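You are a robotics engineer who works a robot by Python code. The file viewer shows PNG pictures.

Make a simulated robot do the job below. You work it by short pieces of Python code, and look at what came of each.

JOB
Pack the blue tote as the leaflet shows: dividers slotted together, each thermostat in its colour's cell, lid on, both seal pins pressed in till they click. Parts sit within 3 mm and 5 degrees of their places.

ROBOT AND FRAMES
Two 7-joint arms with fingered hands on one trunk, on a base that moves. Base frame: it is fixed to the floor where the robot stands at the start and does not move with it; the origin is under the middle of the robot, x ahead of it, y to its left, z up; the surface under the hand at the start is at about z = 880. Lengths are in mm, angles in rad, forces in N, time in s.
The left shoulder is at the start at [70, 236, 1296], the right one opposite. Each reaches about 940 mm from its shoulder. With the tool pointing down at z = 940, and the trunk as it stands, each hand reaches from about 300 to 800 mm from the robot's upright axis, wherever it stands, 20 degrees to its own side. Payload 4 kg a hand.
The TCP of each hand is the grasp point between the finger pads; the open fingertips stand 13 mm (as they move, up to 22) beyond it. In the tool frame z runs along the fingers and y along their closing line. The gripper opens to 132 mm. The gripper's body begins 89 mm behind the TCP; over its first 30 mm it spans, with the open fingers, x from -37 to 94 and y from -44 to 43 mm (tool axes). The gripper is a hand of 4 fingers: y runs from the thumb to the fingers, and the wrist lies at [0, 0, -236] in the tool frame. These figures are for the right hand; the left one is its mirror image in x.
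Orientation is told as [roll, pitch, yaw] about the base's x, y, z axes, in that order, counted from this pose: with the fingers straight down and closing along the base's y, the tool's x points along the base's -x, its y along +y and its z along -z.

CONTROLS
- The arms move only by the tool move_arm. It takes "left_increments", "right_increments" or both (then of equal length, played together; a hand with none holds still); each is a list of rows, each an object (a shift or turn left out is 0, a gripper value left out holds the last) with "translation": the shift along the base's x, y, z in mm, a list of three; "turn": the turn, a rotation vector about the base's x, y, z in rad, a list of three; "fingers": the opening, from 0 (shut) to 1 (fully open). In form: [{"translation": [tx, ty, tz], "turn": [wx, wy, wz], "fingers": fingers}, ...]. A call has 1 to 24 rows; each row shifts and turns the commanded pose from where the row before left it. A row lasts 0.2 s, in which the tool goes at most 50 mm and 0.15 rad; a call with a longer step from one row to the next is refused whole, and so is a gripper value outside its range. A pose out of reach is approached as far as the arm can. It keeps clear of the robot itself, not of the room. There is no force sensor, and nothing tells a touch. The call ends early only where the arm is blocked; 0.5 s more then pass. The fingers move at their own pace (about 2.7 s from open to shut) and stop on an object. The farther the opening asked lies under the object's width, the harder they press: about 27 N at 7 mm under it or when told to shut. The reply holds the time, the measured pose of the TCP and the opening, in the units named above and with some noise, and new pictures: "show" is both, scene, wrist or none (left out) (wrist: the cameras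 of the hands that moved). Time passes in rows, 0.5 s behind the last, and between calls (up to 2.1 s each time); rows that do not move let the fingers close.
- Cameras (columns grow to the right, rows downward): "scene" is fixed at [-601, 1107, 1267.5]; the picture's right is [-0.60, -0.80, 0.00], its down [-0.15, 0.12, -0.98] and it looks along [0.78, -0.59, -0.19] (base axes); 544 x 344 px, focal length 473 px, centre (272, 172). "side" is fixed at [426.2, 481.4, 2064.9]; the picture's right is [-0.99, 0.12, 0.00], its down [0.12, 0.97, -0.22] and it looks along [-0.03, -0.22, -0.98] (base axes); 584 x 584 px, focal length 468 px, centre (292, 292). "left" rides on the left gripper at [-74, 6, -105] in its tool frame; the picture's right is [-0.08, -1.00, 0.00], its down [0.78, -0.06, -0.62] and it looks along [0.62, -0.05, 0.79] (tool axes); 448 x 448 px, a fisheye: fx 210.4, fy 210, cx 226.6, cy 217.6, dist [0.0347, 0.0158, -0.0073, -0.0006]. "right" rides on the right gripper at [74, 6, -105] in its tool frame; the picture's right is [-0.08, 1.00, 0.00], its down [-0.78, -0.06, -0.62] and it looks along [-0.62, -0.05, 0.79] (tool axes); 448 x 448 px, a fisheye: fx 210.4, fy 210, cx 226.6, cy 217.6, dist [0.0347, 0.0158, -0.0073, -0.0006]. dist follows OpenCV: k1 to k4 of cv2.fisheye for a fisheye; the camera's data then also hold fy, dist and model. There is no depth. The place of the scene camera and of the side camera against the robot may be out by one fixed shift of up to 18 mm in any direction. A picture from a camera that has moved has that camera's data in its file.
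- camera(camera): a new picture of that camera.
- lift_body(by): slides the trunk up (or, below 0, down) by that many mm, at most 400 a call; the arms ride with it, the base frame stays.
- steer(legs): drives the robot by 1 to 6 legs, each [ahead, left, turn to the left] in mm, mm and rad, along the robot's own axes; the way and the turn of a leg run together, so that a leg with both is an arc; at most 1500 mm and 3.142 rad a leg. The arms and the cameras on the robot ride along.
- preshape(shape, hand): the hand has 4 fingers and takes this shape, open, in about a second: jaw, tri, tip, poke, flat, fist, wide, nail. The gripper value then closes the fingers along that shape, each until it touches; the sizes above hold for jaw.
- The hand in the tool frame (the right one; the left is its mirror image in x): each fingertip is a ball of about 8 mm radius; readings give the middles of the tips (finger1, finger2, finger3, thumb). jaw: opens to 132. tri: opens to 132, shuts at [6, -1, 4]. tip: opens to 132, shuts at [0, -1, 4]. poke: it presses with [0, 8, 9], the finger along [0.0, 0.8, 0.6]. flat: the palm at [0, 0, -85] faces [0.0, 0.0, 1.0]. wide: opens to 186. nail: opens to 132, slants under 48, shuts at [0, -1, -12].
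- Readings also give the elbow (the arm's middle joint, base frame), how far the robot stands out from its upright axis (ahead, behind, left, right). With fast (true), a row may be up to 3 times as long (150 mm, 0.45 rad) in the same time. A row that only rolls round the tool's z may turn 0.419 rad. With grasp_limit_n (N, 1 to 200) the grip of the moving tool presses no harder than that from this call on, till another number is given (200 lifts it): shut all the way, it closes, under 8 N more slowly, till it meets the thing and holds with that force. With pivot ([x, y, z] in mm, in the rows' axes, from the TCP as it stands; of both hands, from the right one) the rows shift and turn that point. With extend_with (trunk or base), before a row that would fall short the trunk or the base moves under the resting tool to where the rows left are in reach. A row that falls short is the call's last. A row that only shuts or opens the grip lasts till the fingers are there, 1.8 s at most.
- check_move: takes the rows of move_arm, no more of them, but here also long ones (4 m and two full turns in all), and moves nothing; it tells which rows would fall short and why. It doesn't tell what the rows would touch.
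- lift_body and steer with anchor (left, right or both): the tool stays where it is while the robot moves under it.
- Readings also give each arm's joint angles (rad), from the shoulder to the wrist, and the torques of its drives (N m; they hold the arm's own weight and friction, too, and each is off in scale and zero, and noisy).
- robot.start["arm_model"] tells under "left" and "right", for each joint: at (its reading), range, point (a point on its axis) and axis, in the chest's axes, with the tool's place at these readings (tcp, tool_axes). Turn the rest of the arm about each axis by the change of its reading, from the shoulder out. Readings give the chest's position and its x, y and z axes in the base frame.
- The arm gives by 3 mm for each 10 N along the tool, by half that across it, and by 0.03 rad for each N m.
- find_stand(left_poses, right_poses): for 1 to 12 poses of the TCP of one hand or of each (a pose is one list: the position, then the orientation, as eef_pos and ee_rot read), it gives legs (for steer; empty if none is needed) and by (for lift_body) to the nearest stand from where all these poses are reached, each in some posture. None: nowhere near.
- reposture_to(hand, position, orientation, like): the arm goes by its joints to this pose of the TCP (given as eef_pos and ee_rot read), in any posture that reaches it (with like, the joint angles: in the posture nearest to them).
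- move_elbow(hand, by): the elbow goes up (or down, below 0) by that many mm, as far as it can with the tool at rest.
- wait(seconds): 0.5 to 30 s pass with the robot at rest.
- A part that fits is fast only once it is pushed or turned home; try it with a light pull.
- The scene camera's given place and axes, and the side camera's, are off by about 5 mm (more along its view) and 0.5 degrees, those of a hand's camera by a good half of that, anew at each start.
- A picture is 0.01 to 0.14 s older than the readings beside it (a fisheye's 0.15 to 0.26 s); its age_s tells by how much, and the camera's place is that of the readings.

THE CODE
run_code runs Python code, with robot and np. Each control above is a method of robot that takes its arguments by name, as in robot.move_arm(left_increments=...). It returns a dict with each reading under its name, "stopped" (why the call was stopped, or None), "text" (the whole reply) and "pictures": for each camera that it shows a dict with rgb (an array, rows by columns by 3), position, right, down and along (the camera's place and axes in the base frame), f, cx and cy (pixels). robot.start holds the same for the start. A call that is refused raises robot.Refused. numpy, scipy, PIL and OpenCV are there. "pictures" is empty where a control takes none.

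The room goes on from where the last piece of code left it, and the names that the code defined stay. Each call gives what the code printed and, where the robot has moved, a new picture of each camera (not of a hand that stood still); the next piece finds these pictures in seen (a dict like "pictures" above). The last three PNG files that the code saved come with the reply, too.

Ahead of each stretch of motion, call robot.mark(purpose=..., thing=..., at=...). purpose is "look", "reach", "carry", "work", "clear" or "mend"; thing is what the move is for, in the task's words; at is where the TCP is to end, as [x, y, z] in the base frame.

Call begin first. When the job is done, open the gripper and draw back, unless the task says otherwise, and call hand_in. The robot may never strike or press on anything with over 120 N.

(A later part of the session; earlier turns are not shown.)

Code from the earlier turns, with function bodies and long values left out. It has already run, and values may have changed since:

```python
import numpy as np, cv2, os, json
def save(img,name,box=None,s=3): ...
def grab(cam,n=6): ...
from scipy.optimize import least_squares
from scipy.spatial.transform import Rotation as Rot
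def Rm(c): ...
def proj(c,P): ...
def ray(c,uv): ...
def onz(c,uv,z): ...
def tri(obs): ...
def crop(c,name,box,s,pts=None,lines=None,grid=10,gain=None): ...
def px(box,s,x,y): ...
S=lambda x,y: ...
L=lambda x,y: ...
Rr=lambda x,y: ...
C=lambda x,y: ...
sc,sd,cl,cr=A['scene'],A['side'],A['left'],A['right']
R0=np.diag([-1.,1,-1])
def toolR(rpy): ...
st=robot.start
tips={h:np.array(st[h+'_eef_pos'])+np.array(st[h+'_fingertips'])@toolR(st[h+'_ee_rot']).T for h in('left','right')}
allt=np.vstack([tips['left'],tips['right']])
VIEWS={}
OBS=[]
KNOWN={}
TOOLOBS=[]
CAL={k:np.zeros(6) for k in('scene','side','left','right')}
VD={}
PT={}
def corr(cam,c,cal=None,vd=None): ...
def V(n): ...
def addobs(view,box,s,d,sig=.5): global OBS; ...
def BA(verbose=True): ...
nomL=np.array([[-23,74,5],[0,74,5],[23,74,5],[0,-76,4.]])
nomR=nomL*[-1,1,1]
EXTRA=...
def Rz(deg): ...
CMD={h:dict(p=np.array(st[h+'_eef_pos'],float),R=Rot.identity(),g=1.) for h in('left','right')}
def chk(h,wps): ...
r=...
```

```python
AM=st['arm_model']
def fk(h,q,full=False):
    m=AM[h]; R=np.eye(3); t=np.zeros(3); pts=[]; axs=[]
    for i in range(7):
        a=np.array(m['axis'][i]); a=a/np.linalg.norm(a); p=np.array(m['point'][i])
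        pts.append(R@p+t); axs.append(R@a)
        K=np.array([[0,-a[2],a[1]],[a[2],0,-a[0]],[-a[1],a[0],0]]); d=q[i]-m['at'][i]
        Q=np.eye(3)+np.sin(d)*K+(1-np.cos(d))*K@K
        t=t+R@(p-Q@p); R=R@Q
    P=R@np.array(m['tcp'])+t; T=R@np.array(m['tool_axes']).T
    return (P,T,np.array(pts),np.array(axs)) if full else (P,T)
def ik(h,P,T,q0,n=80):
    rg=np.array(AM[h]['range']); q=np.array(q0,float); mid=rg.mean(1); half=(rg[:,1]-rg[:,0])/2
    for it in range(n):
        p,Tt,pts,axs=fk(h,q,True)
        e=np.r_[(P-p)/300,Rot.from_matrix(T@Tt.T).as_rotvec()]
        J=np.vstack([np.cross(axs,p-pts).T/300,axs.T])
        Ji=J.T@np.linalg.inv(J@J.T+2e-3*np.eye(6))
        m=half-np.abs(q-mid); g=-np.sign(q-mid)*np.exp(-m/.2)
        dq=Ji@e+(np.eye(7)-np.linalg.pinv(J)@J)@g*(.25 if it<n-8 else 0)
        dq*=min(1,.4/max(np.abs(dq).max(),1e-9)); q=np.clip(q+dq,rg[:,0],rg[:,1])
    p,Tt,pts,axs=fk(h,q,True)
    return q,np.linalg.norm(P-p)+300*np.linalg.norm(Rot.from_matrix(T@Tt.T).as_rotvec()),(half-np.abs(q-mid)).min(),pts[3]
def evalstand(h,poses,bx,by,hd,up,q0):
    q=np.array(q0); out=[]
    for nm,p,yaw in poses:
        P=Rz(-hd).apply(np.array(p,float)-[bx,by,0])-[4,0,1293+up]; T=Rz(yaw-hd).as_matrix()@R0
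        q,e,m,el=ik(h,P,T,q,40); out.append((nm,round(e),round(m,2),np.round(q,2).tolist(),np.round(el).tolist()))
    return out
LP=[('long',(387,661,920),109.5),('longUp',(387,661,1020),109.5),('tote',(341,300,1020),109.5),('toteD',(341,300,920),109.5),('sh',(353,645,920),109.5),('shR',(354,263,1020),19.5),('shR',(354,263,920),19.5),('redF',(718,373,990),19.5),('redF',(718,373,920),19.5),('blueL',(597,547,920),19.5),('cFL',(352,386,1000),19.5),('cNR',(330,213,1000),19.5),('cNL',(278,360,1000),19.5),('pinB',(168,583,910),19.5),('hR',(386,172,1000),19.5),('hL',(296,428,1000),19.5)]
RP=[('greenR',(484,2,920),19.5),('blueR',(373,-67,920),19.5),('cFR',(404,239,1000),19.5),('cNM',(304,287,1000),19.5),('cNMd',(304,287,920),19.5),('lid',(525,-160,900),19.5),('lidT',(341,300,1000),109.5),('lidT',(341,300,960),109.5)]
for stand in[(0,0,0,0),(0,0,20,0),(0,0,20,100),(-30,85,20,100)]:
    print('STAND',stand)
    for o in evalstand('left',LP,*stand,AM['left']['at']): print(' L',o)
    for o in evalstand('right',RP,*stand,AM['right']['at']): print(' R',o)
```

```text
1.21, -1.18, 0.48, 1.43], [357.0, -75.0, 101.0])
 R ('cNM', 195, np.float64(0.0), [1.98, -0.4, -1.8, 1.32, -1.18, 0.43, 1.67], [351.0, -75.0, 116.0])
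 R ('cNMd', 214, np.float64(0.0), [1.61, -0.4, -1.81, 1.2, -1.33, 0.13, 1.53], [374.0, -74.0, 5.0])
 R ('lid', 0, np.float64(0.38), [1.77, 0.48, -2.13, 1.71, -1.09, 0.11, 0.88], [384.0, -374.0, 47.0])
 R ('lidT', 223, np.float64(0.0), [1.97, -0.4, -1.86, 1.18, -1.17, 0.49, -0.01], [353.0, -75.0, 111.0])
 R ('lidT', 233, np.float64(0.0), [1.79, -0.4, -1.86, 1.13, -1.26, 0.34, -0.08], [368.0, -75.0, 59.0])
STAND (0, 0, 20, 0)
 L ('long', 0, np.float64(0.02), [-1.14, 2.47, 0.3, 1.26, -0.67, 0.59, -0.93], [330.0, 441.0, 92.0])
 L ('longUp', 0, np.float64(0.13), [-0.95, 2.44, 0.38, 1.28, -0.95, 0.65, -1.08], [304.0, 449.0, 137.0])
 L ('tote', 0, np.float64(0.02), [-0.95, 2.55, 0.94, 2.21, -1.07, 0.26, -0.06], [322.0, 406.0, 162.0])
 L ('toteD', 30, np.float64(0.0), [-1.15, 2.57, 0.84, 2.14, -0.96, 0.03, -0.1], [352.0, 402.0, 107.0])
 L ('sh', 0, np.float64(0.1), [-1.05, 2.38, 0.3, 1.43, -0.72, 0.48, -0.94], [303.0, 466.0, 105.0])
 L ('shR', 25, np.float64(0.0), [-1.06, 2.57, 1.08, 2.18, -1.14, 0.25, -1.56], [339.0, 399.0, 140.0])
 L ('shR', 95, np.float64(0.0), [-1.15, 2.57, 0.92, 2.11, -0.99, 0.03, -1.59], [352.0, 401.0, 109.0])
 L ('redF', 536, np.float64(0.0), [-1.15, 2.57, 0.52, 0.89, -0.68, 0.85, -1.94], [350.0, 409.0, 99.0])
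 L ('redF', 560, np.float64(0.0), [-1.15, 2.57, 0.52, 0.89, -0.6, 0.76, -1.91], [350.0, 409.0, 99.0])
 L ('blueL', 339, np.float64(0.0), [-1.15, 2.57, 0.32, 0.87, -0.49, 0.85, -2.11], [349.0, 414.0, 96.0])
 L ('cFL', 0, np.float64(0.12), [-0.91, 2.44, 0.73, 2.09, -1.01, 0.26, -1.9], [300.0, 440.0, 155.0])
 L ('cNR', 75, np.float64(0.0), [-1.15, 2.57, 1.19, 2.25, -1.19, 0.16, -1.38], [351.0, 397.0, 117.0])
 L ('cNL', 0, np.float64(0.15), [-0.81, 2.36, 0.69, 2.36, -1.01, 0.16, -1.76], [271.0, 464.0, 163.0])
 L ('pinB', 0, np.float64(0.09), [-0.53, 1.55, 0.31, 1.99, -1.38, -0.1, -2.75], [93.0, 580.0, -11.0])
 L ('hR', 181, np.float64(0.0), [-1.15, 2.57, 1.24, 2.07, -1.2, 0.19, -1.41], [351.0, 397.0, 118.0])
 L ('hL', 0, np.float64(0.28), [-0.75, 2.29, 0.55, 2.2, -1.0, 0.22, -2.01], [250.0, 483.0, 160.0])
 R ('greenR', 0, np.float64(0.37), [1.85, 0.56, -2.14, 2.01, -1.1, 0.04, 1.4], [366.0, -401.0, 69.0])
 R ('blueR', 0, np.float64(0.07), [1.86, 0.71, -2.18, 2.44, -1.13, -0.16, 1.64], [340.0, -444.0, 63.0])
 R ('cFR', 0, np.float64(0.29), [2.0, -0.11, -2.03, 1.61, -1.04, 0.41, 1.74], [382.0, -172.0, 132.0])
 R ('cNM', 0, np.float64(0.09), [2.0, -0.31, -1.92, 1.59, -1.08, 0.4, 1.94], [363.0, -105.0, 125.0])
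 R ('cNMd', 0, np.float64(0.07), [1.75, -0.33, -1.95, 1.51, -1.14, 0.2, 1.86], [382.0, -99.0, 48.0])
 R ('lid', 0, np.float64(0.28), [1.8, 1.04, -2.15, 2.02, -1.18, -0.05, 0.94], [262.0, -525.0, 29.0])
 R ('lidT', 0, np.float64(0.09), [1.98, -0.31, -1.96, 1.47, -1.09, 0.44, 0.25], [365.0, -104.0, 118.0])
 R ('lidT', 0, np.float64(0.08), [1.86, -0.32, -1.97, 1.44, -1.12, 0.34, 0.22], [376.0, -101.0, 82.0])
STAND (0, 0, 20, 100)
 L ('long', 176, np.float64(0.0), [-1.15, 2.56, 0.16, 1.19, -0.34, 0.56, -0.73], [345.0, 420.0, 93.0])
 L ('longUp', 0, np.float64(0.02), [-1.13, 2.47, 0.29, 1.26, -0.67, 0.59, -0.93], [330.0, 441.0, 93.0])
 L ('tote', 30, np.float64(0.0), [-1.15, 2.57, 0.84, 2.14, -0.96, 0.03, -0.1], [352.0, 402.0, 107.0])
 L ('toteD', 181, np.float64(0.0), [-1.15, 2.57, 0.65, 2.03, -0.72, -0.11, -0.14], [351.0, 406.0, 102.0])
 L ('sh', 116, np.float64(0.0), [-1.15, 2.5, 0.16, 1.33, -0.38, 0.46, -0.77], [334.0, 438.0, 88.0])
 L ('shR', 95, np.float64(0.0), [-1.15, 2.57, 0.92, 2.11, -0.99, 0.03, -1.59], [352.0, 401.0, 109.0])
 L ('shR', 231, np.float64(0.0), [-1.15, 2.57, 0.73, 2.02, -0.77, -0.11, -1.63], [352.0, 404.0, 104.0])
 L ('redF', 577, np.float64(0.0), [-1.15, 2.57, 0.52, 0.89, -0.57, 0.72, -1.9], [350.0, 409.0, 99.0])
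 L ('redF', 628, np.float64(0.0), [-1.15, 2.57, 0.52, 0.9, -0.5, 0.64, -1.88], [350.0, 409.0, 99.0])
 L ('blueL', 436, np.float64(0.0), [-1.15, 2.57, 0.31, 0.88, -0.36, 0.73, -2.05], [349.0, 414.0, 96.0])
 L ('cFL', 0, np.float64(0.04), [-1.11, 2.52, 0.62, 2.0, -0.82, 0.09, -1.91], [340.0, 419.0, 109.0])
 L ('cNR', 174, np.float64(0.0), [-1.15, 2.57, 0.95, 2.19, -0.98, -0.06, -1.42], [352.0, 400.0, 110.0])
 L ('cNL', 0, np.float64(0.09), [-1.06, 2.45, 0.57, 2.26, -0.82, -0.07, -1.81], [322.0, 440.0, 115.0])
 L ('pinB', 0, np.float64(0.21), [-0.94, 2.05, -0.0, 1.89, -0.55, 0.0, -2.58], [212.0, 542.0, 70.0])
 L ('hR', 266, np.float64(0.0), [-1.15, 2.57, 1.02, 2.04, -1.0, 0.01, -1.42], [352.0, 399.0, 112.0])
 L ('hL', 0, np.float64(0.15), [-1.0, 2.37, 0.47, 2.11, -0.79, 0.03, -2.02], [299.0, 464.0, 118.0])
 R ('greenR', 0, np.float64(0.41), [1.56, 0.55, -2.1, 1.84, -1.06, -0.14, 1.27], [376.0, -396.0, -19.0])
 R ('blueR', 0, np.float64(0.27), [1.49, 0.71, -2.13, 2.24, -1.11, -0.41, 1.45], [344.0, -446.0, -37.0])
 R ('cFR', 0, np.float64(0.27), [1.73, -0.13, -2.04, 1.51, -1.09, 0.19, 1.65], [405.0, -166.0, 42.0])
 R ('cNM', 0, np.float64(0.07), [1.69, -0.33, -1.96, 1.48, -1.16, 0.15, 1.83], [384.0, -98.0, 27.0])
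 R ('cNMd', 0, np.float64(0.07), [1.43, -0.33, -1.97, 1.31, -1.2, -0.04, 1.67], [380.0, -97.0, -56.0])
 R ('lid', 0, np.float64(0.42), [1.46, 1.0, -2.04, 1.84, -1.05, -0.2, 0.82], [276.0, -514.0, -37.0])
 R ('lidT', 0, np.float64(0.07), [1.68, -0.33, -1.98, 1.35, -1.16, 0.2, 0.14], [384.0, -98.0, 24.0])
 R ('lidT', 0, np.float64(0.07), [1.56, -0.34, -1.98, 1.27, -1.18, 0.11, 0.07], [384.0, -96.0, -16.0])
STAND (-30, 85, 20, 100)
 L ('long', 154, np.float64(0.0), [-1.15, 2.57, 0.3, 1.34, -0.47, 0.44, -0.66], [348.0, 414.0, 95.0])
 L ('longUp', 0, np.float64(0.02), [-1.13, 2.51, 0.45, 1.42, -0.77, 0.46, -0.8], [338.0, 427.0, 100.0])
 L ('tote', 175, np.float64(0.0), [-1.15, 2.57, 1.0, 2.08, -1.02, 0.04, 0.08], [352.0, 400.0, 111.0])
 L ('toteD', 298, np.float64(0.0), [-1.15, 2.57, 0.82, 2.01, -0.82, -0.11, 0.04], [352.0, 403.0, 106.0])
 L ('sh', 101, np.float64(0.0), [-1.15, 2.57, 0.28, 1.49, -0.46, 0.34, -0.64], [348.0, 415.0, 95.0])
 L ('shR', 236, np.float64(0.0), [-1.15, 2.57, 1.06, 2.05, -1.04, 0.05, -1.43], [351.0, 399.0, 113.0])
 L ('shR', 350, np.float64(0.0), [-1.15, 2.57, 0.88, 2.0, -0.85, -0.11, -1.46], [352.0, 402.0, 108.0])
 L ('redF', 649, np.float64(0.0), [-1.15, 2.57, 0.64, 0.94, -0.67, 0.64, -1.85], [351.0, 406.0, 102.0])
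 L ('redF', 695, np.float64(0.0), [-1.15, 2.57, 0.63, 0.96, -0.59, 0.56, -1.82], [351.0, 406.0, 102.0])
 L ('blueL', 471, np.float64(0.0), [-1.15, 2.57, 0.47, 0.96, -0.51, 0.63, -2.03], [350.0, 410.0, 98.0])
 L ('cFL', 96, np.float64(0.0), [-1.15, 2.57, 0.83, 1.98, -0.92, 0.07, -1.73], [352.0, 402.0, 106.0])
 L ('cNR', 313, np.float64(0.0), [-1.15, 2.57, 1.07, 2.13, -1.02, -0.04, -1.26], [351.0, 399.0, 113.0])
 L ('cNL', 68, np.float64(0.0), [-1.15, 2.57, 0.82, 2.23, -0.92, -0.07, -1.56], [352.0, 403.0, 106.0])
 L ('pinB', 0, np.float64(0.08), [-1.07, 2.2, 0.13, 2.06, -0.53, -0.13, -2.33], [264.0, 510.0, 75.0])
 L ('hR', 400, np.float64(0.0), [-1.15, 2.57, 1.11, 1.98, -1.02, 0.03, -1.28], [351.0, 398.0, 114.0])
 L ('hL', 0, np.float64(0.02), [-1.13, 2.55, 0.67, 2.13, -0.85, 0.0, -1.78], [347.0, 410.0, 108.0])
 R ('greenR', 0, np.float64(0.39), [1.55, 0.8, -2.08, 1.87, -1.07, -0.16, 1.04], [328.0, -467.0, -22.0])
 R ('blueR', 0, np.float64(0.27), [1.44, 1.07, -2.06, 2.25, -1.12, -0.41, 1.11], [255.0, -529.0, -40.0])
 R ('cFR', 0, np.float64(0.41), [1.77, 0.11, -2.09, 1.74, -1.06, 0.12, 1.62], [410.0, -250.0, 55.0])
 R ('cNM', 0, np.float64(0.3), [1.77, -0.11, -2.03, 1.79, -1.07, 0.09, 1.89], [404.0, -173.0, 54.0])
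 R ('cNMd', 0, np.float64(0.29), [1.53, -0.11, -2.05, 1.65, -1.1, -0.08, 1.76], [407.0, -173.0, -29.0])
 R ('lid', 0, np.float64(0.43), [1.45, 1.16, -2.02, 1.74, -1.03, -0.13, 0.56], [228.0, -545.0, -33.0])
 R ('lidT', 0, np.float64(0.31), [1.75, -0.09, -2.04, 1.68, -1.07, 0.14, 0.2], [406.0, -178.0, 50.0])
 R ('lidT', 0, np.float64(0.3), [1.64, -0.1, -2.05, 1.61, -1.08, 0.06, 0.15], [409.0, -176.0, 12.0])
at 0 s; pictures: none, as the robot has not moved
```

```python
qL=[1.8,.6,-2.1,1.7,-1.1,.1,.2]
for stand in[(0,0,25,0),(-17,47,19.5,0),(-27,75,19.5,0)]:
    print('STAND',stand)
    for o in evalstand('left',LP,*stand,qL): print(' L',o[0],o[1],float(o[2]),o[3])
    for o in evalstand('right',RP,*stand,AM['right']['at']): print(' R',o[0],o[1],float(o[2]),o[3])
P_=lambda L_:[list(map(float,p))+[0,0,float(np.radians(y))] for n,p,y in L_]
print(robot.find_stand(left_poses=P_([LP[i] for i in(0,1,2,3,6,7,8,9,11,12,13,14)]),right_poses=P_(RP))['text'])
crop(sd,'a.png',(230,60,584,420),3.5,grid=20)
crop(sc,'b.png',(280,160,544,344),5,grid=20,gain=.7)
```

```text
STAND (0, 0, 25, 0)
 L long 0 0.29 [1.71, 0.69, -2.19, 1.0, -1.18, 0.37, -1.31]
 L longUp 0 0.18 [1.95, 0.68, -2.3, 1.06, -1.28, 0.49, -1.32]
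 L tote 0 0.38 [2.13, 0.5, -2.13, 2.13, -1.08, 0.27, -0.1]
 L toteD 0 0.39 [1.85, 0.48, -2.14, 2.05, -1.07, 0.03, -0.16]
 L sh 0 0.29 [1.76, 0.82, -2.17, 1.24, -1.18, 0.27, -1.24]
 L shR 0 0.41 [2.12, 0.39, -2.1, 2.1, -1.05, 0.29, -1.58]
 L shR 0 0.42 [1.85, 0.37, -2.13, 2.02, -1.05, 0.05, -1.64]
 L redF 335 0.0 [1.76, -0.17, -2.57, 0.45, -0.01, 1.29, -1.43]
 L redF 351 0.0 [1.67, -0.17, -2.57, 0.45, -0.01, 1.2, -1.44]
 L blueL 323 0.0 [1.53, 0.02, -2.57, 0.2, -0.18, 1.33, -1.86]
 L cFL 0 0.32 [2.07, 0.65, -2.19, 2.0, -1.14, 0.24, -1.96]
 L cNR 0 0.33 [2.08, 0.29, -2.07, 2.18, -1.02, 0.22, -1.4]
 L cNL 0 0.23 [2.12, 0.76, -2.18, 2.28, -1.16, 0.16, -1.81]
 L pinB 0 0.16 [1.84, 1.41, -2.11, 1.95, -1.3, -0.06, -2.72]
 L hR 0 0.45 [2.05, 0.12, -2.04, 1.96, -1.02, 0.3, -1.43]
 L hL 0 0.26 [2.11, 0.86, -2.22, 2.12, -1.21, 0.19, -2.06]
 R greenR 0 0.34 [1.85, 0.69, -2.15, 2.08, -1.12, 0.0, 1.42]
 R blueR 0 0.01 [1.86, 0.82, -2.19, 2.51, -1.17, -0.2, 1.68]
 R cFR 0 0.39 [2.02, -0.01, -2.06, 1.71, -1.03, 0.38, 1.8]
 R cNM 0 0.18 [2.02, -0.22, -1.95, 1.68, -1.05, 0.38, 2.01]
 R cNMd 0 0.16 [1.78, -0.24, -1.99, 1.6, -1.1, 0.2, 1.94]
 R lid 0 0.24 [1.81, 1.2, -2.14, 2.08, -1.23, -0.09, 0.93]
 R lidT 0 0.19 [2.0, -0.21, -1.99, 1.57, -1.06, 0.42, 0.33]
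 R lidT 0 0.18 [1.89, -0.22, -2.0, 1.54, -1.08, 0.33, 0.3]
STAND (-17, 47, 19.5, 0)
 L long 0 0.29 [1.77, 0.85, -2.17, 1.25, -1.18, 0.26, -1.16]
 L longUp 0 0.18 [2.03, 0.83, -2.29, 1.31, -1.29, 0.39, -1.15]
 L tote 0 0.34 [2.14, 0.48, -2.12, 2.17, -1.07, 0.27, 0.05]
 L toteD 0 0.4 [1.85, 0.46, -2.14, 2.09, -1.07, 0.02, -0.01]
 L sh 0 0.27 [1.81, 0.96, -2.16, 1.45, -1.19, 0.18, -1.09]
 L shR 0 0.39 [2.13, 0.37, -2.09, 2.13, -1.04, 0.29, -1.44]
 L shR 0 0.42 [1.86, 0.34, -2.13, 2.04, -1.05, 0.04, -1.5]
 L redF 334 0.0 [1.76, -0.13, -2.57, 0.46, -0.01, 1.29, -1.37]
 L redF 349 0.0 [1.67, -0.13, -2.57, 0.46, -0.01, 1.2, -1.37]
 L blueL 176 0.0 [1.58, 0.03, -2.57, 0.37, -0.75, 1.1, -2.29]
 L cFL 0 0.32 [2.08, 0.67, -2.18, 2.08, -1.14, 0.22, -1.81]
 L cNR 0 0.33 [2.08, 0.25, -2.05, 2.18, -1.01, 0.22, -1.27]
 L cNL 0 0.16 [2.13, 0.74, -2.17, 2.36, -1.15, 0.14, -1.62]
 L pinB 0 0.12 [1.75, 1.53, -2.01, 2.11, -1.35, -0.12, -2.57]
 L hR 0 0.45 [2.05, 0.1, -2.03, 1.94, -1.02, 0.3, -1.33]
 L hL 0 0.26 [2.13, 0.88, -2.22, 2.22, -1.21, 0.16, -1.89]
 R greenR 0 0.34 [1.85, 0.69, -2.15, 2.02, -1.12, 0.03, 1.27]
 R blueR 0 0.06 [1.86, 0.9, -2.19, 2.45, -1.18, -0.17, 1.46]
 R cFR 0 0.41 [2.02, 0.01, -2.05, 1.74, -1.03, 0.37, 1.72]
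 R cNM 0 0.21 [2.03, -0.19, -1.94, 1.76, -1.03, 0.36, 1.96]
 R cNMd 0 0.19 [1.8, -0.21, -1.99, 1.69, -1.09, 0.17, 1.89]
 R lid 0 0.26 [1.81, 1.14, -2.14, 1.95, -1.21, -0.04, 0.78]
 R lidT 0 0.21 [2.01, -0.19, -1.98, 1.64, -1.05, 0.4, 0.28]
 R lidT 0 0.2 [1.9, -0.2, -2.0, 1.61, -1.07, 0.31, 0.25]
STAND (-27, 75, 19.5, 0)
 L long 0 0.29 [1.78, 0.83, -2.17, 1.32, -1.17, 0.25, -1.07]
 L longUp 0 0.19 [2.04, 0.81, -2.29, 1.38, -1.28, 0.38, -1.06]
 L tote 0 0.37 [2.13, 0.39, -2.1, 2.14, -1.05, 0.28, 0.11]
 L toteD 0 0.42 [1.86, 0.37, -2.13, 2.06, -1.05, 0.04, 0.05]
 L sh 0 0.28 [1.81, 0.93, -2.16, 1.5, -1.18, 0.17, -1.01]
 L shR 0 0.43 [2.12, 0.28, -2.07, 2.08, -1.03, 0.31, -1.39]
 L shR 0 0.43 [1.86, 0.26, -2.12, 2.0, -1.03, 0.07, -1.46]
 L redF 336 0.0 [1.77, -0.17, -2.57, 0.48, 0.0, 1.28, -1.32]
 L redF 353 0.0 [1.68, -0.17, -2.57, 0.48, 0.0, 1.19, -1.33]
 L blueL 171 0.0 [1.58, -0.01, -2.57, 0.38, -0.75, 1.09, -2.25]
 L cFL 0 0.35 [2.07, 0.59, -2.16, 2.06, -1.12, 0.23, -1.73]
 L cNR 0 0.39 [2.08, 0.17, -2.03, 2.12, -1.0, 0.25, -1.23]
 L cNL 0 0.17 [2.11, 0.64, -2.15, 2.34, -1.11, 0.16, -1.53]
 L pinB 0 0.13 [1.79, 1.47, -2.06, 2.17, -1.33, -0.13, -2.46]
 L hR 0 0.42 [2.04, 0.02, -2.02, 1.87, -1.02, 0.33, -1.3]
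 L hL 0 0.29 [2.12, 0.79, -2.2, 2.22, -1.17, 0.17, -1.8]
 R greenR 0 0.33 [1.85, 0.78, -2.16, 2.02, -1.14, 0.02, 1.19]
 R blueR 0 0.07 [1.87, 1.03, -2.19, 2.44, -1.22, -0.17, 1.34]
 R cFR 0 0.44 [2.03, 0.09, -2.07, 1.81, -1.03, 0.35, 1.7]
 R cNM 0 0.29 [2.05, -0.11, -1.96, 1.86, -1.01, 0.34, 1.97]
 R cNMd 0 0.26 [1.82, -0.14, -2.01, 1.78, -1.06, 0.15, 1.9]
 R lid 0 0.25 [1.81, 1.2, -2.14, 1.91, -1.22, -0.03, 0.68]
 R lidT 0 0.29 [2.02, -0.11, -1.99, 1.74, -1.03, 0.37, 0.28]
 R lidT 0 0.28 [1.92, -0.12, -2.02, 1.71, -1.04, 0.28, 0.26]
legs: None
by: None
at 0 s; pictures: scene, side, a.png, b.png
```

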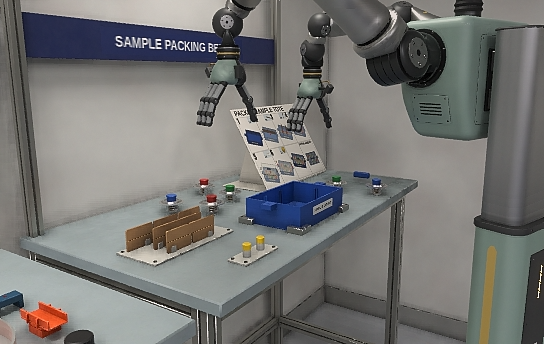

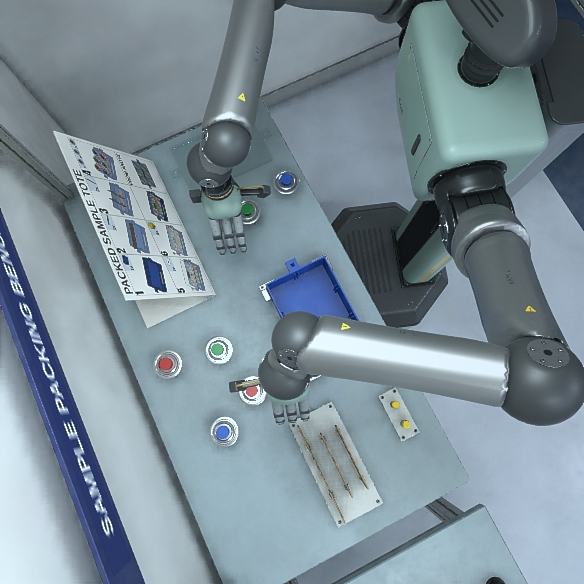

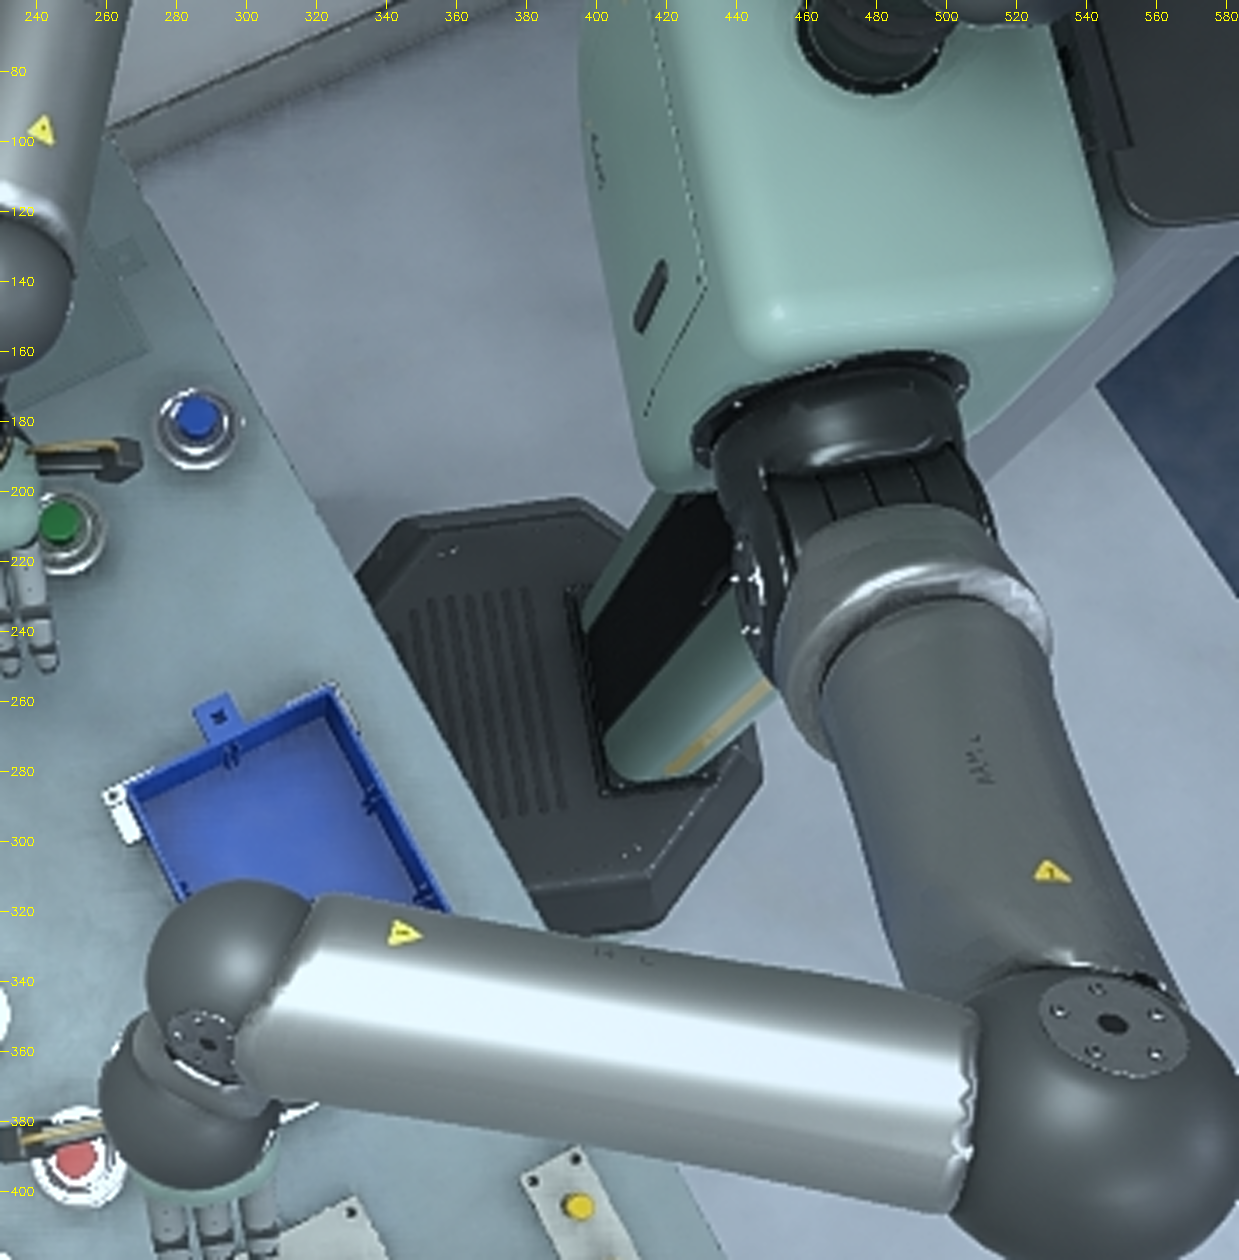

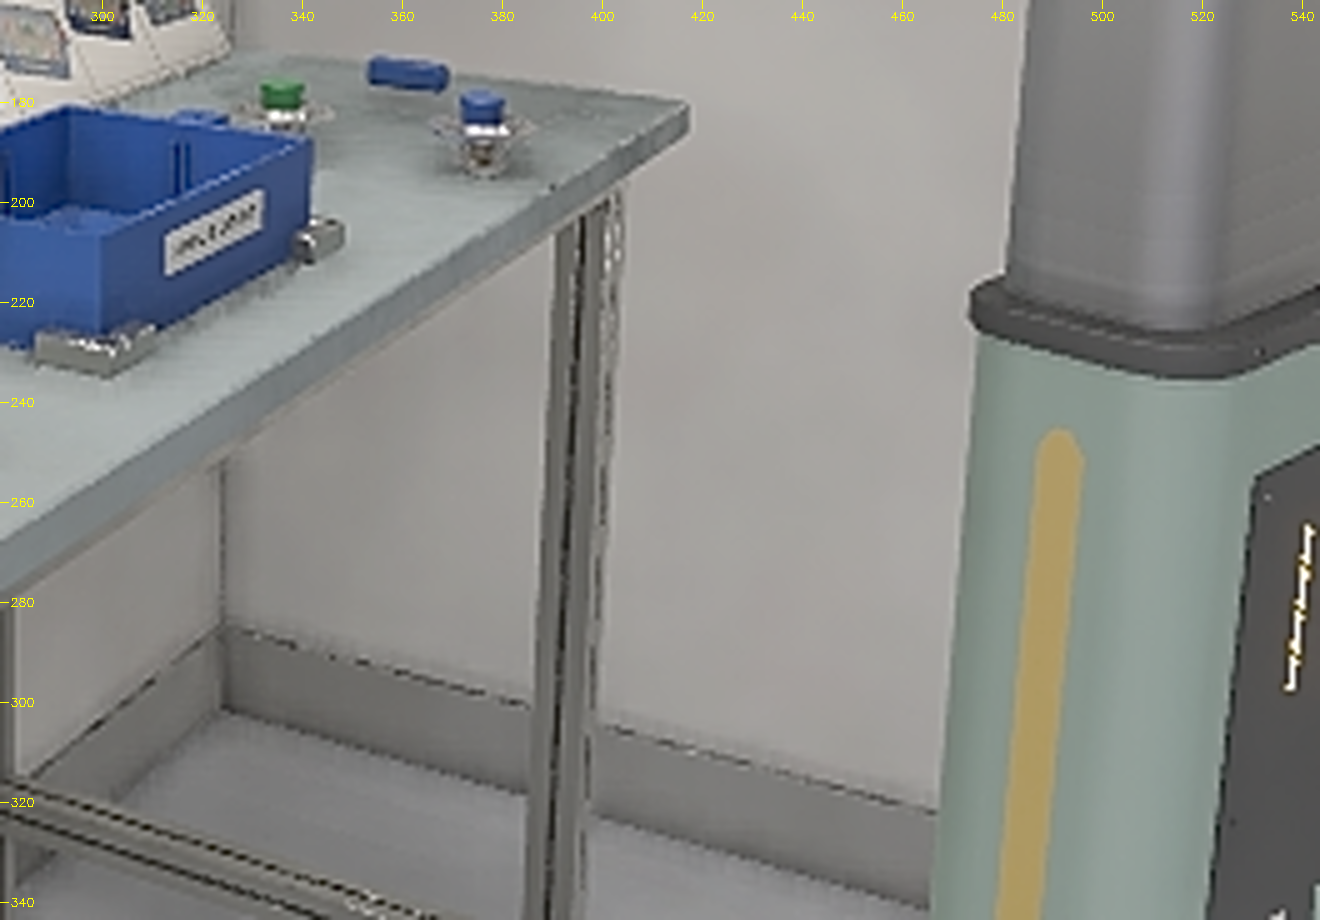

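```python
def evalstand(h,poses,bx,by,hd,up,q0):
    q=np.array(q0); out=[]
    for nm,p,yaw in poses:
        Q=Rz(yaw) if np.isscalar(yaw) else yaw
        P=Rz(-hd).apply(np.array(p,float)-[bx,by,0])-[4,0,1293+up]; T=(Rz(-hd)*Q).as_matrix()@R0
        q2,e,m,el=ik(h,P,T,q,40); print(h[0],nm,round(e),round(float(m),2),np.round(q2,2).tolist(),np.round(el).tolist())
        if e<3: q=q2
def lean(yaw,t): return Rz(yaw)*Rot.from_euler('y',-t,degrees=True)
LP=[('longUp',(387,661,1000),109.5),('long',(387,661,920),109.5),('tote',(341,300,1020),109.5),('toteD',(341,300,920),109.5),('shR',(354,263,1020),19.5),('shL',(328,337,1020),19.5),('shL199',(328,337,1020),199.5),('redF',(718,373,990),lean(12,15)),('redF',(718,373,920),lean(12,15)),('blueL',(597,547,990),19.5),('blueL',(597,547,920),19.5),('cFL',(352,386,990),lean(12,15)),('cFL',(352,386,990),19.5),('cNR',(330,213,990),19.5),('cNL',(278,360,990),19.5),('cNM',(304,287,990),19.5),('cFM',(378,313,990),19.5),('cFR',(404,239,990),19.5)]
for stand in[(0,0,0,0),(0,0,0,50)]:
    print(stand); evalstand('left',LP,*stand,qL)
```

```text
(0, 0, 0, 0)
l longUp 86 0.0 [2.19, 1.51, -2.16, 1.34, -1.47, 0.03, -1.41] [113.0, 578.0, 14.0]
l long 0 0.11 [1.8, 1.5, -2.03, 1.34, -1.35, 0.07, -1.39] [119.0, 577.0, 0.0]
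l tote 0 0.03 [2.32, 1.16, -2.27, 2.49, -1.35, 0.17, 0.01] [198.0, 541.0, 96.0]
l toteD 0 0.13 [1.87, 1.16, -2.18, 2.38, -1.25, -0.15, -0.07] [225.0, 542.0, 32.0]
l shR 0 0.05 [2.26, 1.0, -2.23, 2.46, -1.26, 0.18, -1.43] [238.0, 512.0, 119.0]
l shL 0 0.0 [2.38, 1.32, -2.31, 2.49, -1.46, 0.16, -1.7] [155.0, 564.0, 66.0]
l shL199 0 0.0 [2.38, 1.32, -2.31, 2.49, -1.46, 0.16, 1.44] [155.0, 564.0, 66.0]
l redF 0 0.0 [1.02, 0.14, 0.52, 0.89, -1.47, -1.87, 2.75] [371.0, 299.0, -154.0]
l redF 0 0.37 [0.78, 0.18, 0.29, 1.08, -0.83, -1.63, 2.26] [327.0, 304.0, -218.0]
l blueL 29 0.0 [0.8, 0.35, 0.5, 1.19, -0.29, -2.01, 1.58] [316.0, 367.0, -202.0]
l blueL 0 0.08 [0.75, 0.33, 0.59, 1.08, -0.56, -1.92, 1.79] [305.0, 363.0, -216.0]
l cFL 145 0.0 [-0.0, -0.0, 0.53, 2.51, 0.12, -2.01, 1.17] [93.0, 249.0, -346.0]
l cFL 374 0.0 [0.26, 0.04, 0.54, 2.46, -0.11, -2.01, 1.42] [181.0, 262.0, -327.0]
l cNR 337 0.0 [0.09, 0.01, -0.09, 2.51, 0.02, -2.01, 1.99] [129.0, 234.0, -342.0]
l cNL 311 0.0 [0.06, -0.05, 0.59, 2.51, -0.08, -2.01, 1.36] [114.0, 235.0, -344.0]
l cNM 305 0.0 [0.01, 0.0, 0.23, 2.51, 0.0, -2.01, 1.68] [101.0, 242.0, -346.0]
l cFM 377 0.0 [0.24, 0.02, 0.27, 2.47, -0.04, -2.01, 1.66] [179.0, 250.0, -328.0]
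l cFR 355 0.0 [0.26, 0.02, 0.01, 2.41, 0.02, -2.01, 1.89] [187.0, 240.0, -326.0]
(0, 0, 0, 50)
l longUp 0 0.02 [1.92, 1.52, -2.06, 1.35, -1.45, 0.05, -1.4] [115.0, 578.0, 4.0]
l long 0 0.27 [1.58, 1.46, -1.97, 1.3, -1.2, 0.1, -1.37] [132.0, 575.0, -10.0]
l tote 0 0.07 [2.09, 1.17, -2.23, 2.45, -1.31, -0.0, -0.02] [213.0, 543.0, 64.0]
l toteD 0 0.22 [1.65, 1.15, -2.11, 2.3, -1.19, -0.28, -0.15] [233.0, 539.0, -1.0]
l shR 0 0.09 [2.06, 1.01, -2.21, 2.43, -1.24, 0.01, -1.46] [257.0, 513.0, 83.0]
l shL 0 0.07 [2.13, 1.33, -2.24, 2.45, -1.4, -0.01, -1.73] [165.0, 565.0, 41.0]
l shL199 559 0.0 [2.21, 1.31, -2.34, 2.46, -1.36, -0.01, -3.0] [167.0, 563.0, 51.0]
l redF 0 0.44 [1.7, 0.61, -2.1, 1.04, -1.02, 0.15, -2.43] [366.0, 409.0, 27.0]
l redF 0 0.51 [1.55, 0.57, -2.06, 0.94, -0.94, 0.12, -2.46] [372.0, 398.0, -19.0]
l blueL 0 0.27 [1.77, 0.81, -2.3, 0.88, -1.19, 0.47, -2.68] [322.0, 468.0, 32.0]
l blueL 0 0.31 [1.59, 0.77, -2.26, 0.79, -1.07, 0.47, -2.67] [332.0, 457.0, -11.0]
l cFL 0 0.06 [1.65, 1.6, -1.86, 2.45, -1.3, -0.39, -2.13] [87.0, 581.0, -6.0]
l cFL 0 0.07 [1.9, 1.43, -2.09, 2.26, -1.4, -0.08, -1.98] [144.0, 573.0, 12.0]
l cNR 0 0.04 [1.93, 0.82, -2.18, 2.47, -1.16, -0.11, -1.25] [310.0, 470.0, 75.0]
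l cNL 6 0.0 [1.79, 1.55, -1.98, 2.51, -1.46, -0.15, -1.84] [102.0, 580.0, -3.0]
l cNM 16 0.0 [1.96, 1.17, -2.21, 2.51, -1.28, -0.14, -1.51] [219.0, 543.0, 44.0]
l cFM 0 0.2 [1.96, 1.14, -2.2, 2.28, -1.26, -0.05, -1.72] [228.0, 538.0, 48.0]
l cFR 0 0.28 [1.93, 0.86, -2.18, 2.23, -1.17, -0.01, -1.5] [302.0, 480.0, 71.0]
at 0 s; pictures: none, as the robot has not moved
```

```python
import time; t0=time.time()
LP=[('longUp',(387,661,990),109.5),('tote',(341,300,1010),109.5),('shL',(328,337,1010),19.5),('redF',(718,373,975),lean(15,24)),('redF',(718,373,920),lean(15,24)),('blueL',(597,547,975),lean(25,12)),('cFL',(352,386,990),lean(19.5,24)),('cNR',(330,213,990),19.5),('cNL',(278,360,990),lean(19.5,12)),('pinB',(168,583,980),19.5),('hL',(296,428,1000),19.5)]
RP=[('blueR',(373,-67,990),19.5),('cFM',(378,313,990),19.5),('cNM',(304,287,990),19.5),('lid',(525,-160,980),19.5),('lidT',(341,300,990),109.5)]
def marg(h,poses,bx,by,hd,up,q0):
    out=[]
    for nm,p,yaw in poses:
        Q=Rz(yaw) if np.isscalar(yaw) else yaw
        P=Rz(-hd).apply(np.array(p,float)-[bx,by,0])-[4,0,1293+up]; T=(Rz(-hd)*Q).as_matrix()@R0
        q2,e,m,el=ik(h,P,T,q0,25); out.append(round(float(min(m,q2[3]-.5) if e<3 else -e/300),2))
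    return out
print([p[0] for p in LP],[p[0] for p in RP])
for hd in(10,15,20):
  for bx,by in((0,0),(0,50),(30,50),(0,100),(-30,100)):
    for up in(0,50):
        a=marg('left',LP,bx,by,hd,up,[1.8,.6,-2.1,1.7,-1.1,.1,-1.3]); b=marg('right',RP,bx,by,hd,up,[1.8,.4,-2.1,1.7,-1.1,.1,1.2])
        print(hd,bx,by,up,min(a+b),a,b)
print(time.time()-t0)
```

```text
['longUp', 'tote', 'shL', 'redF', 'redF', 'blueL', 'cFL', 'cNR', 'cNL', 'pinB', 'hL'] ['blueR', 'cFM', 'cNM', 'lid', 'lidT']
10 0 0 0 -0.39 [0.1, 0.17, 0.16, 0.46, 0.47, 0.38, 0.0, 0.12, -0.28, 0.13, 0.02] [0.13, -0.39, -0.23, 0.3, -0.29]
10 0 0 50 -0.43 [0.18, 0.2, 0.19, 0.47, 0.42, 0.41, 0.06, 0.17, -0.13, 0.15, 0.11] [0.18, -0.43, -0.26, 0.33, -0.32]
10 0 50 0 -0.43 [0.09, 0.14, 0.11, 0.47, 0.48, 0.37, -0.15, 0.15, -0.43, 0.11, 0.11] [0.05, 0.01, 0.04, 0.25, 0.03]
10 0 50 50 -0.26 [0.18, 0.18, 0.15, 0.48, 0.46, 0.43, 0.01, 0.2, -0.26, 0.14, 0.16] [0.11, 0.0, 0.03, 0.3, 0.02]
10 30 50 0 -0.66 [0.04, 0.04, 0.01, 0.48, 0.48, 0.36, -0.38, 0.05, -0.66, 0.17, 0.02] [-0.09, 0.0, 0.01, 0.24, 0.01]
10 30 50 50 -0.48 [0.14, 0.08, 0.05, 0.48, 0.49, 0.42, -0.18, 0.11, -0.48, 0.21, 0.07] [0.02, -0.03, -0.01, 0.29, 0.0]
10 0 100 0 -0.5 [0.1, 0.15, 0.1, 0.47, 0.48, 0.36, -0.21, 0.2, -0.5, 0.06, 0.04] [0.01, 0.15, 0.16, 0.21, 0.16]
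10 0 100 50 -0.32 [0.18, 0.19, 0.14, 0.48, 0.47, 0.42, -0.03, 0.25, -0.32, 0.11, 0.09] [0.06, 0.14, 0.14, 0.26, 0.14]
10 -30 100 0 -0.25 [0.14, 0.26, 0.2, 0.4, 0.33, 0.37, 0.01, 0.3, -0.25, -0.1, 0.14] [0.11, 0.16, 0.19, 0.22, 0.18]
10 -30 100 50 -0.09 [0.21, 0.29, 0.24, 0.34, 0.22, 0.43, 0.08, 0.35, -0.09, 0.05, 0.19] [0.16, 0.15, 0.17, 0.28, 0.16]
15 0 0 0 -0.14 [0.15, 0.24, 0.22, 0.42, 0.35, 0.38, 0.06, 0.19, -0.14, -0.12, 0.13] [0.06, -0.11, 0.0, 0.25, -0.04]
15 0 0 50 -0.13 [0.22, 0.27, 0.26, 0.36, 0.25, 0.4, 0.12, 0.24, 0.0, 0.05, 0.19] [0.11, -0.13, -0.03, 0.29, -0.07]
15 0 50 0 -0.28 [0.16, 0.22, 0.18, 0.46, 0.4, 0.39, 0.0, 0.22, -0.28, -0.14, 0.18] [-0.04, 0.11, 0.13, 0.2, 0.12]
15 0 50 50 -0.12 [0.22, 0.25, 0.22, 0.4, 0.29, 0.42, 0.07, 0.27, -0.12, 0.04, 0.22] [0.04, 0.1, 0.11, 0.25, 0.11]
15 30 50 0 -0.51 [0.12, 0.11, 0.08, 0.48, 0.48, 0.38, -0.22, 0.12, -0.51, 0.03, 0.08] [-0.26, 0.1, 0.09, 0.18, 0.1]
15 30 50 50 -0.33 [0.2, 0.15, 0.12, 0.48, 0.48, 0.43, -0.04, 0.17, -0.33, 0.09, 0.13] [-0.11, 0.08, 0.07, 0.24, 0.08]
15 0 100 0 -0.33 [0.17, 0.23, 0.17, 0.47, 0.4, 0.39, -0.05, 0.27, -0.33, -0.21, 0.11] [-0.14, 0.25, 0.25, 0.14, 0.25]
15 0 100 50 -0.16 [0.23, 0.26, 0.21, 0.41, 0.3, 0.43, 0.05, 0.32, -0.16, 0.03, 0.16] [0.0, 0.23, 0.22, 0.21, 0.23]
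15 -30 100 0 -0.26 [0.19, 0.33, 0.28, 0.2, 0.1, 0.39, 0.08, 0.37, -0.09, -0.26, 0.21] [0.04, 0.26, 0.28, 0.16, 0.27]
15 -30 100 50 -0.07 [0.25, 0.36, 0.31, 0.11, -0.07, 0.42, 0.14, 0.42, 0.03, 0.03, 0.25] [0.09, 0.25, 0.26, 0.23, 0.25]
20 0 0 0 -0.26 [0.19, 0.31, 0.29, 0.23, 0.14, 0.32, 0.12, 0.27, 0.0, -0.26, 0.2] [-0.04, 0.07, 0.09, 0.2, 0.09]
20 0 0 50 -0.02 [0.25, 0.33, 0.32, 0.15, -0.02, 0.27, 0.18, 0.31, 0.06, 0.04, 0.25] [0.04, 0.06, 0.08, 0.25, 0.07]
20 0 50 0 -0.25 [0.2, 0.29, 0.26, 0.28, 0.19, 0.39, 0.07, 0.29, -0.11, -0.25, 0.24] [-0.2, 0.22, 0.21, 0.13, 0.21]
20 0 50 50 -0.06 [0.26, 0.33, 0.29, 0.21, 0.05, 0.41, 0.13, 0.34, 0.01, 0.04, 0.28] [-0.06, 0.2, 0.2, 0.2, 0.2]
20 30 50 0 -0.42 [0.18, 0.19, 0.15, 0.48, 0.46, 0.4, -0.06, 0.19, -0.35, -0.24, 0.15] [-0.42, 0.19, 0.18, 0.1, 0.18]
20 30 50 50 -0.27 [0.24, 0.22, 0.19, 0.47, 0.37, 0.43, 0.05, 0.24, -0.18, 0.03, 0.19] [-0.27, 0.18, 0.15, 0.18, 0.17]
20 0 100 0 -0.29 [0.21, 0.3, 0.24, 0.29, 0.2, 0.4, 0.05, 0.34, -0.16, -0.19, 0.18] [-0.29, 0.35, 0.33, 0.05, 0.33]
20 0 100 50 -0.15 [0.26, 0.33, 0.28, 0.21, 0.06, 0.43, 0.11, 0.39, 0.0, 0.06, 0.22] [-0.15, 0.33, 0.3, 0.15, 0.31]
20 -30 100 0 -0.15 [0.23, 0.38, 0.35, -0.07, -0.15, 0.39, 0.15, 0.43, 0.03, -0.01, 0.28] [-0.06, 0.37, 0.37, 0.08, 0.36]
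20 -30 100 50 -0.44 [0.28, 0.38, 0.39, -0.15, -0.44, 0.34, 0.21, 0.42, 0.09, 0.11, 0.32] [0.03, 0.35, 0.35, 0.17, 0.34]
10.171175718307495
at 0 s; pictures: none, as the robot has not moved
```

```python
robot.mark(purpose='reach',thing='long divider',at=[387,661,1030])
r=robot.steer(legs=[[0,55,0.30]],anchor='right'); print(r['text'])
```

```text
clock: 3.4
left_eef_pos: [267.1, 612.3, 1148.0]
left_ee_rot: [-0.003, 0.003, 0.305]
left_opening: 131.7
left_shape: jaw
left_fingertips: [[-22.2, 73.3, 5.9], [-0.6, 74.8, 4.8], [23.6, 73.9, 5.5], [0.4, -76.1, 4.0]]
left_joint angles: [-0.173, 2.255, 0.161, 1.955, -1.229, 0.593, -2.534]
left_joint torques: [16.46, 9.16, 11.05, -4.09, -0.19, -0.08, 0.1]
left_elbow: [-27.4, 574.0, 1511.9]
right_eef_pos: [511.9, 91.2, 1097.9]
right_ee_rot: [0.0, 0.002, 0.007]
right_opening: 131.9
right_shape: jaw
right_fingertips: [[22.5, 74.4, 4.4], [-0.2, 74.2, 4.9], [-22.4, 74.1, 4.1], [0.2, -74.7, 4.0]]
right_joint angles: [2.033, 0.483, -1.831, 1.815, -1.435, 0.384, 1.6]
right_joint torques: [17.4, 0.63, 7.7, -1.22, -0.26, 0.06, -0.1]
right_elbow: [446.3, -188.9, 1436.4]
trunk travel left (down, up): [-776.0, 164.0]
robot x, y, heading: [-7.9, 55.8, 0.303]
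stands out: [563.0, 288.0, 586.0, 439.0]
chest position: [-5.0, 56.0, 1296.1]
chest axes: [[0.9544, 0.2986, -0.0032], [-0.2986, 0.9544, -0.0011], [0.0027, 0.002, 1.0]]
at 3 s; pictures: scene, left, side
```

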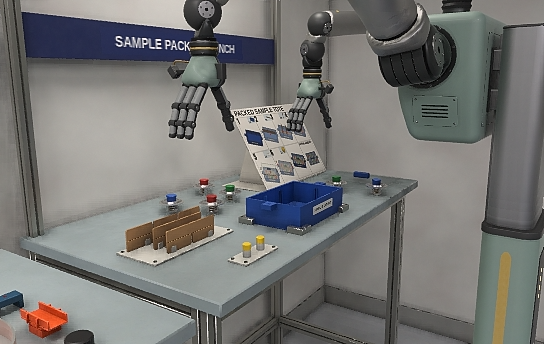

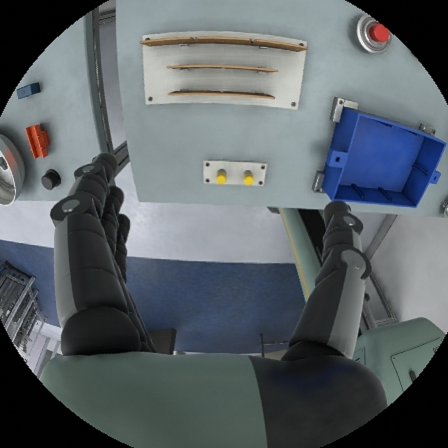

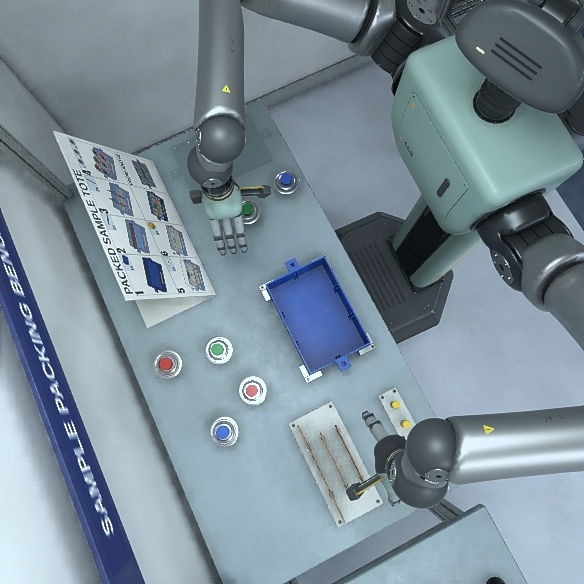

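```python
def view(name,cam,n=6):
    VIEWS[name]=(cam,grab(cam,n)); return V(name)
c=view('l1','left'); sd1=view('sd1','side')
pts=[PT[k] for k in PT if k not in KNOWN]
crop(c,'a.png',(130,20,320,195),7,pts=pts,gain=.8)
crop(c,'b.png',(305,10,448,220),6,pts=pts,gain=.7)
crop(sd1,'c.png',(250,245,390,390),8,pts=pts,gain=.7)
```

```text
at 3 s; pictures: a.png, b.png, c.png
```

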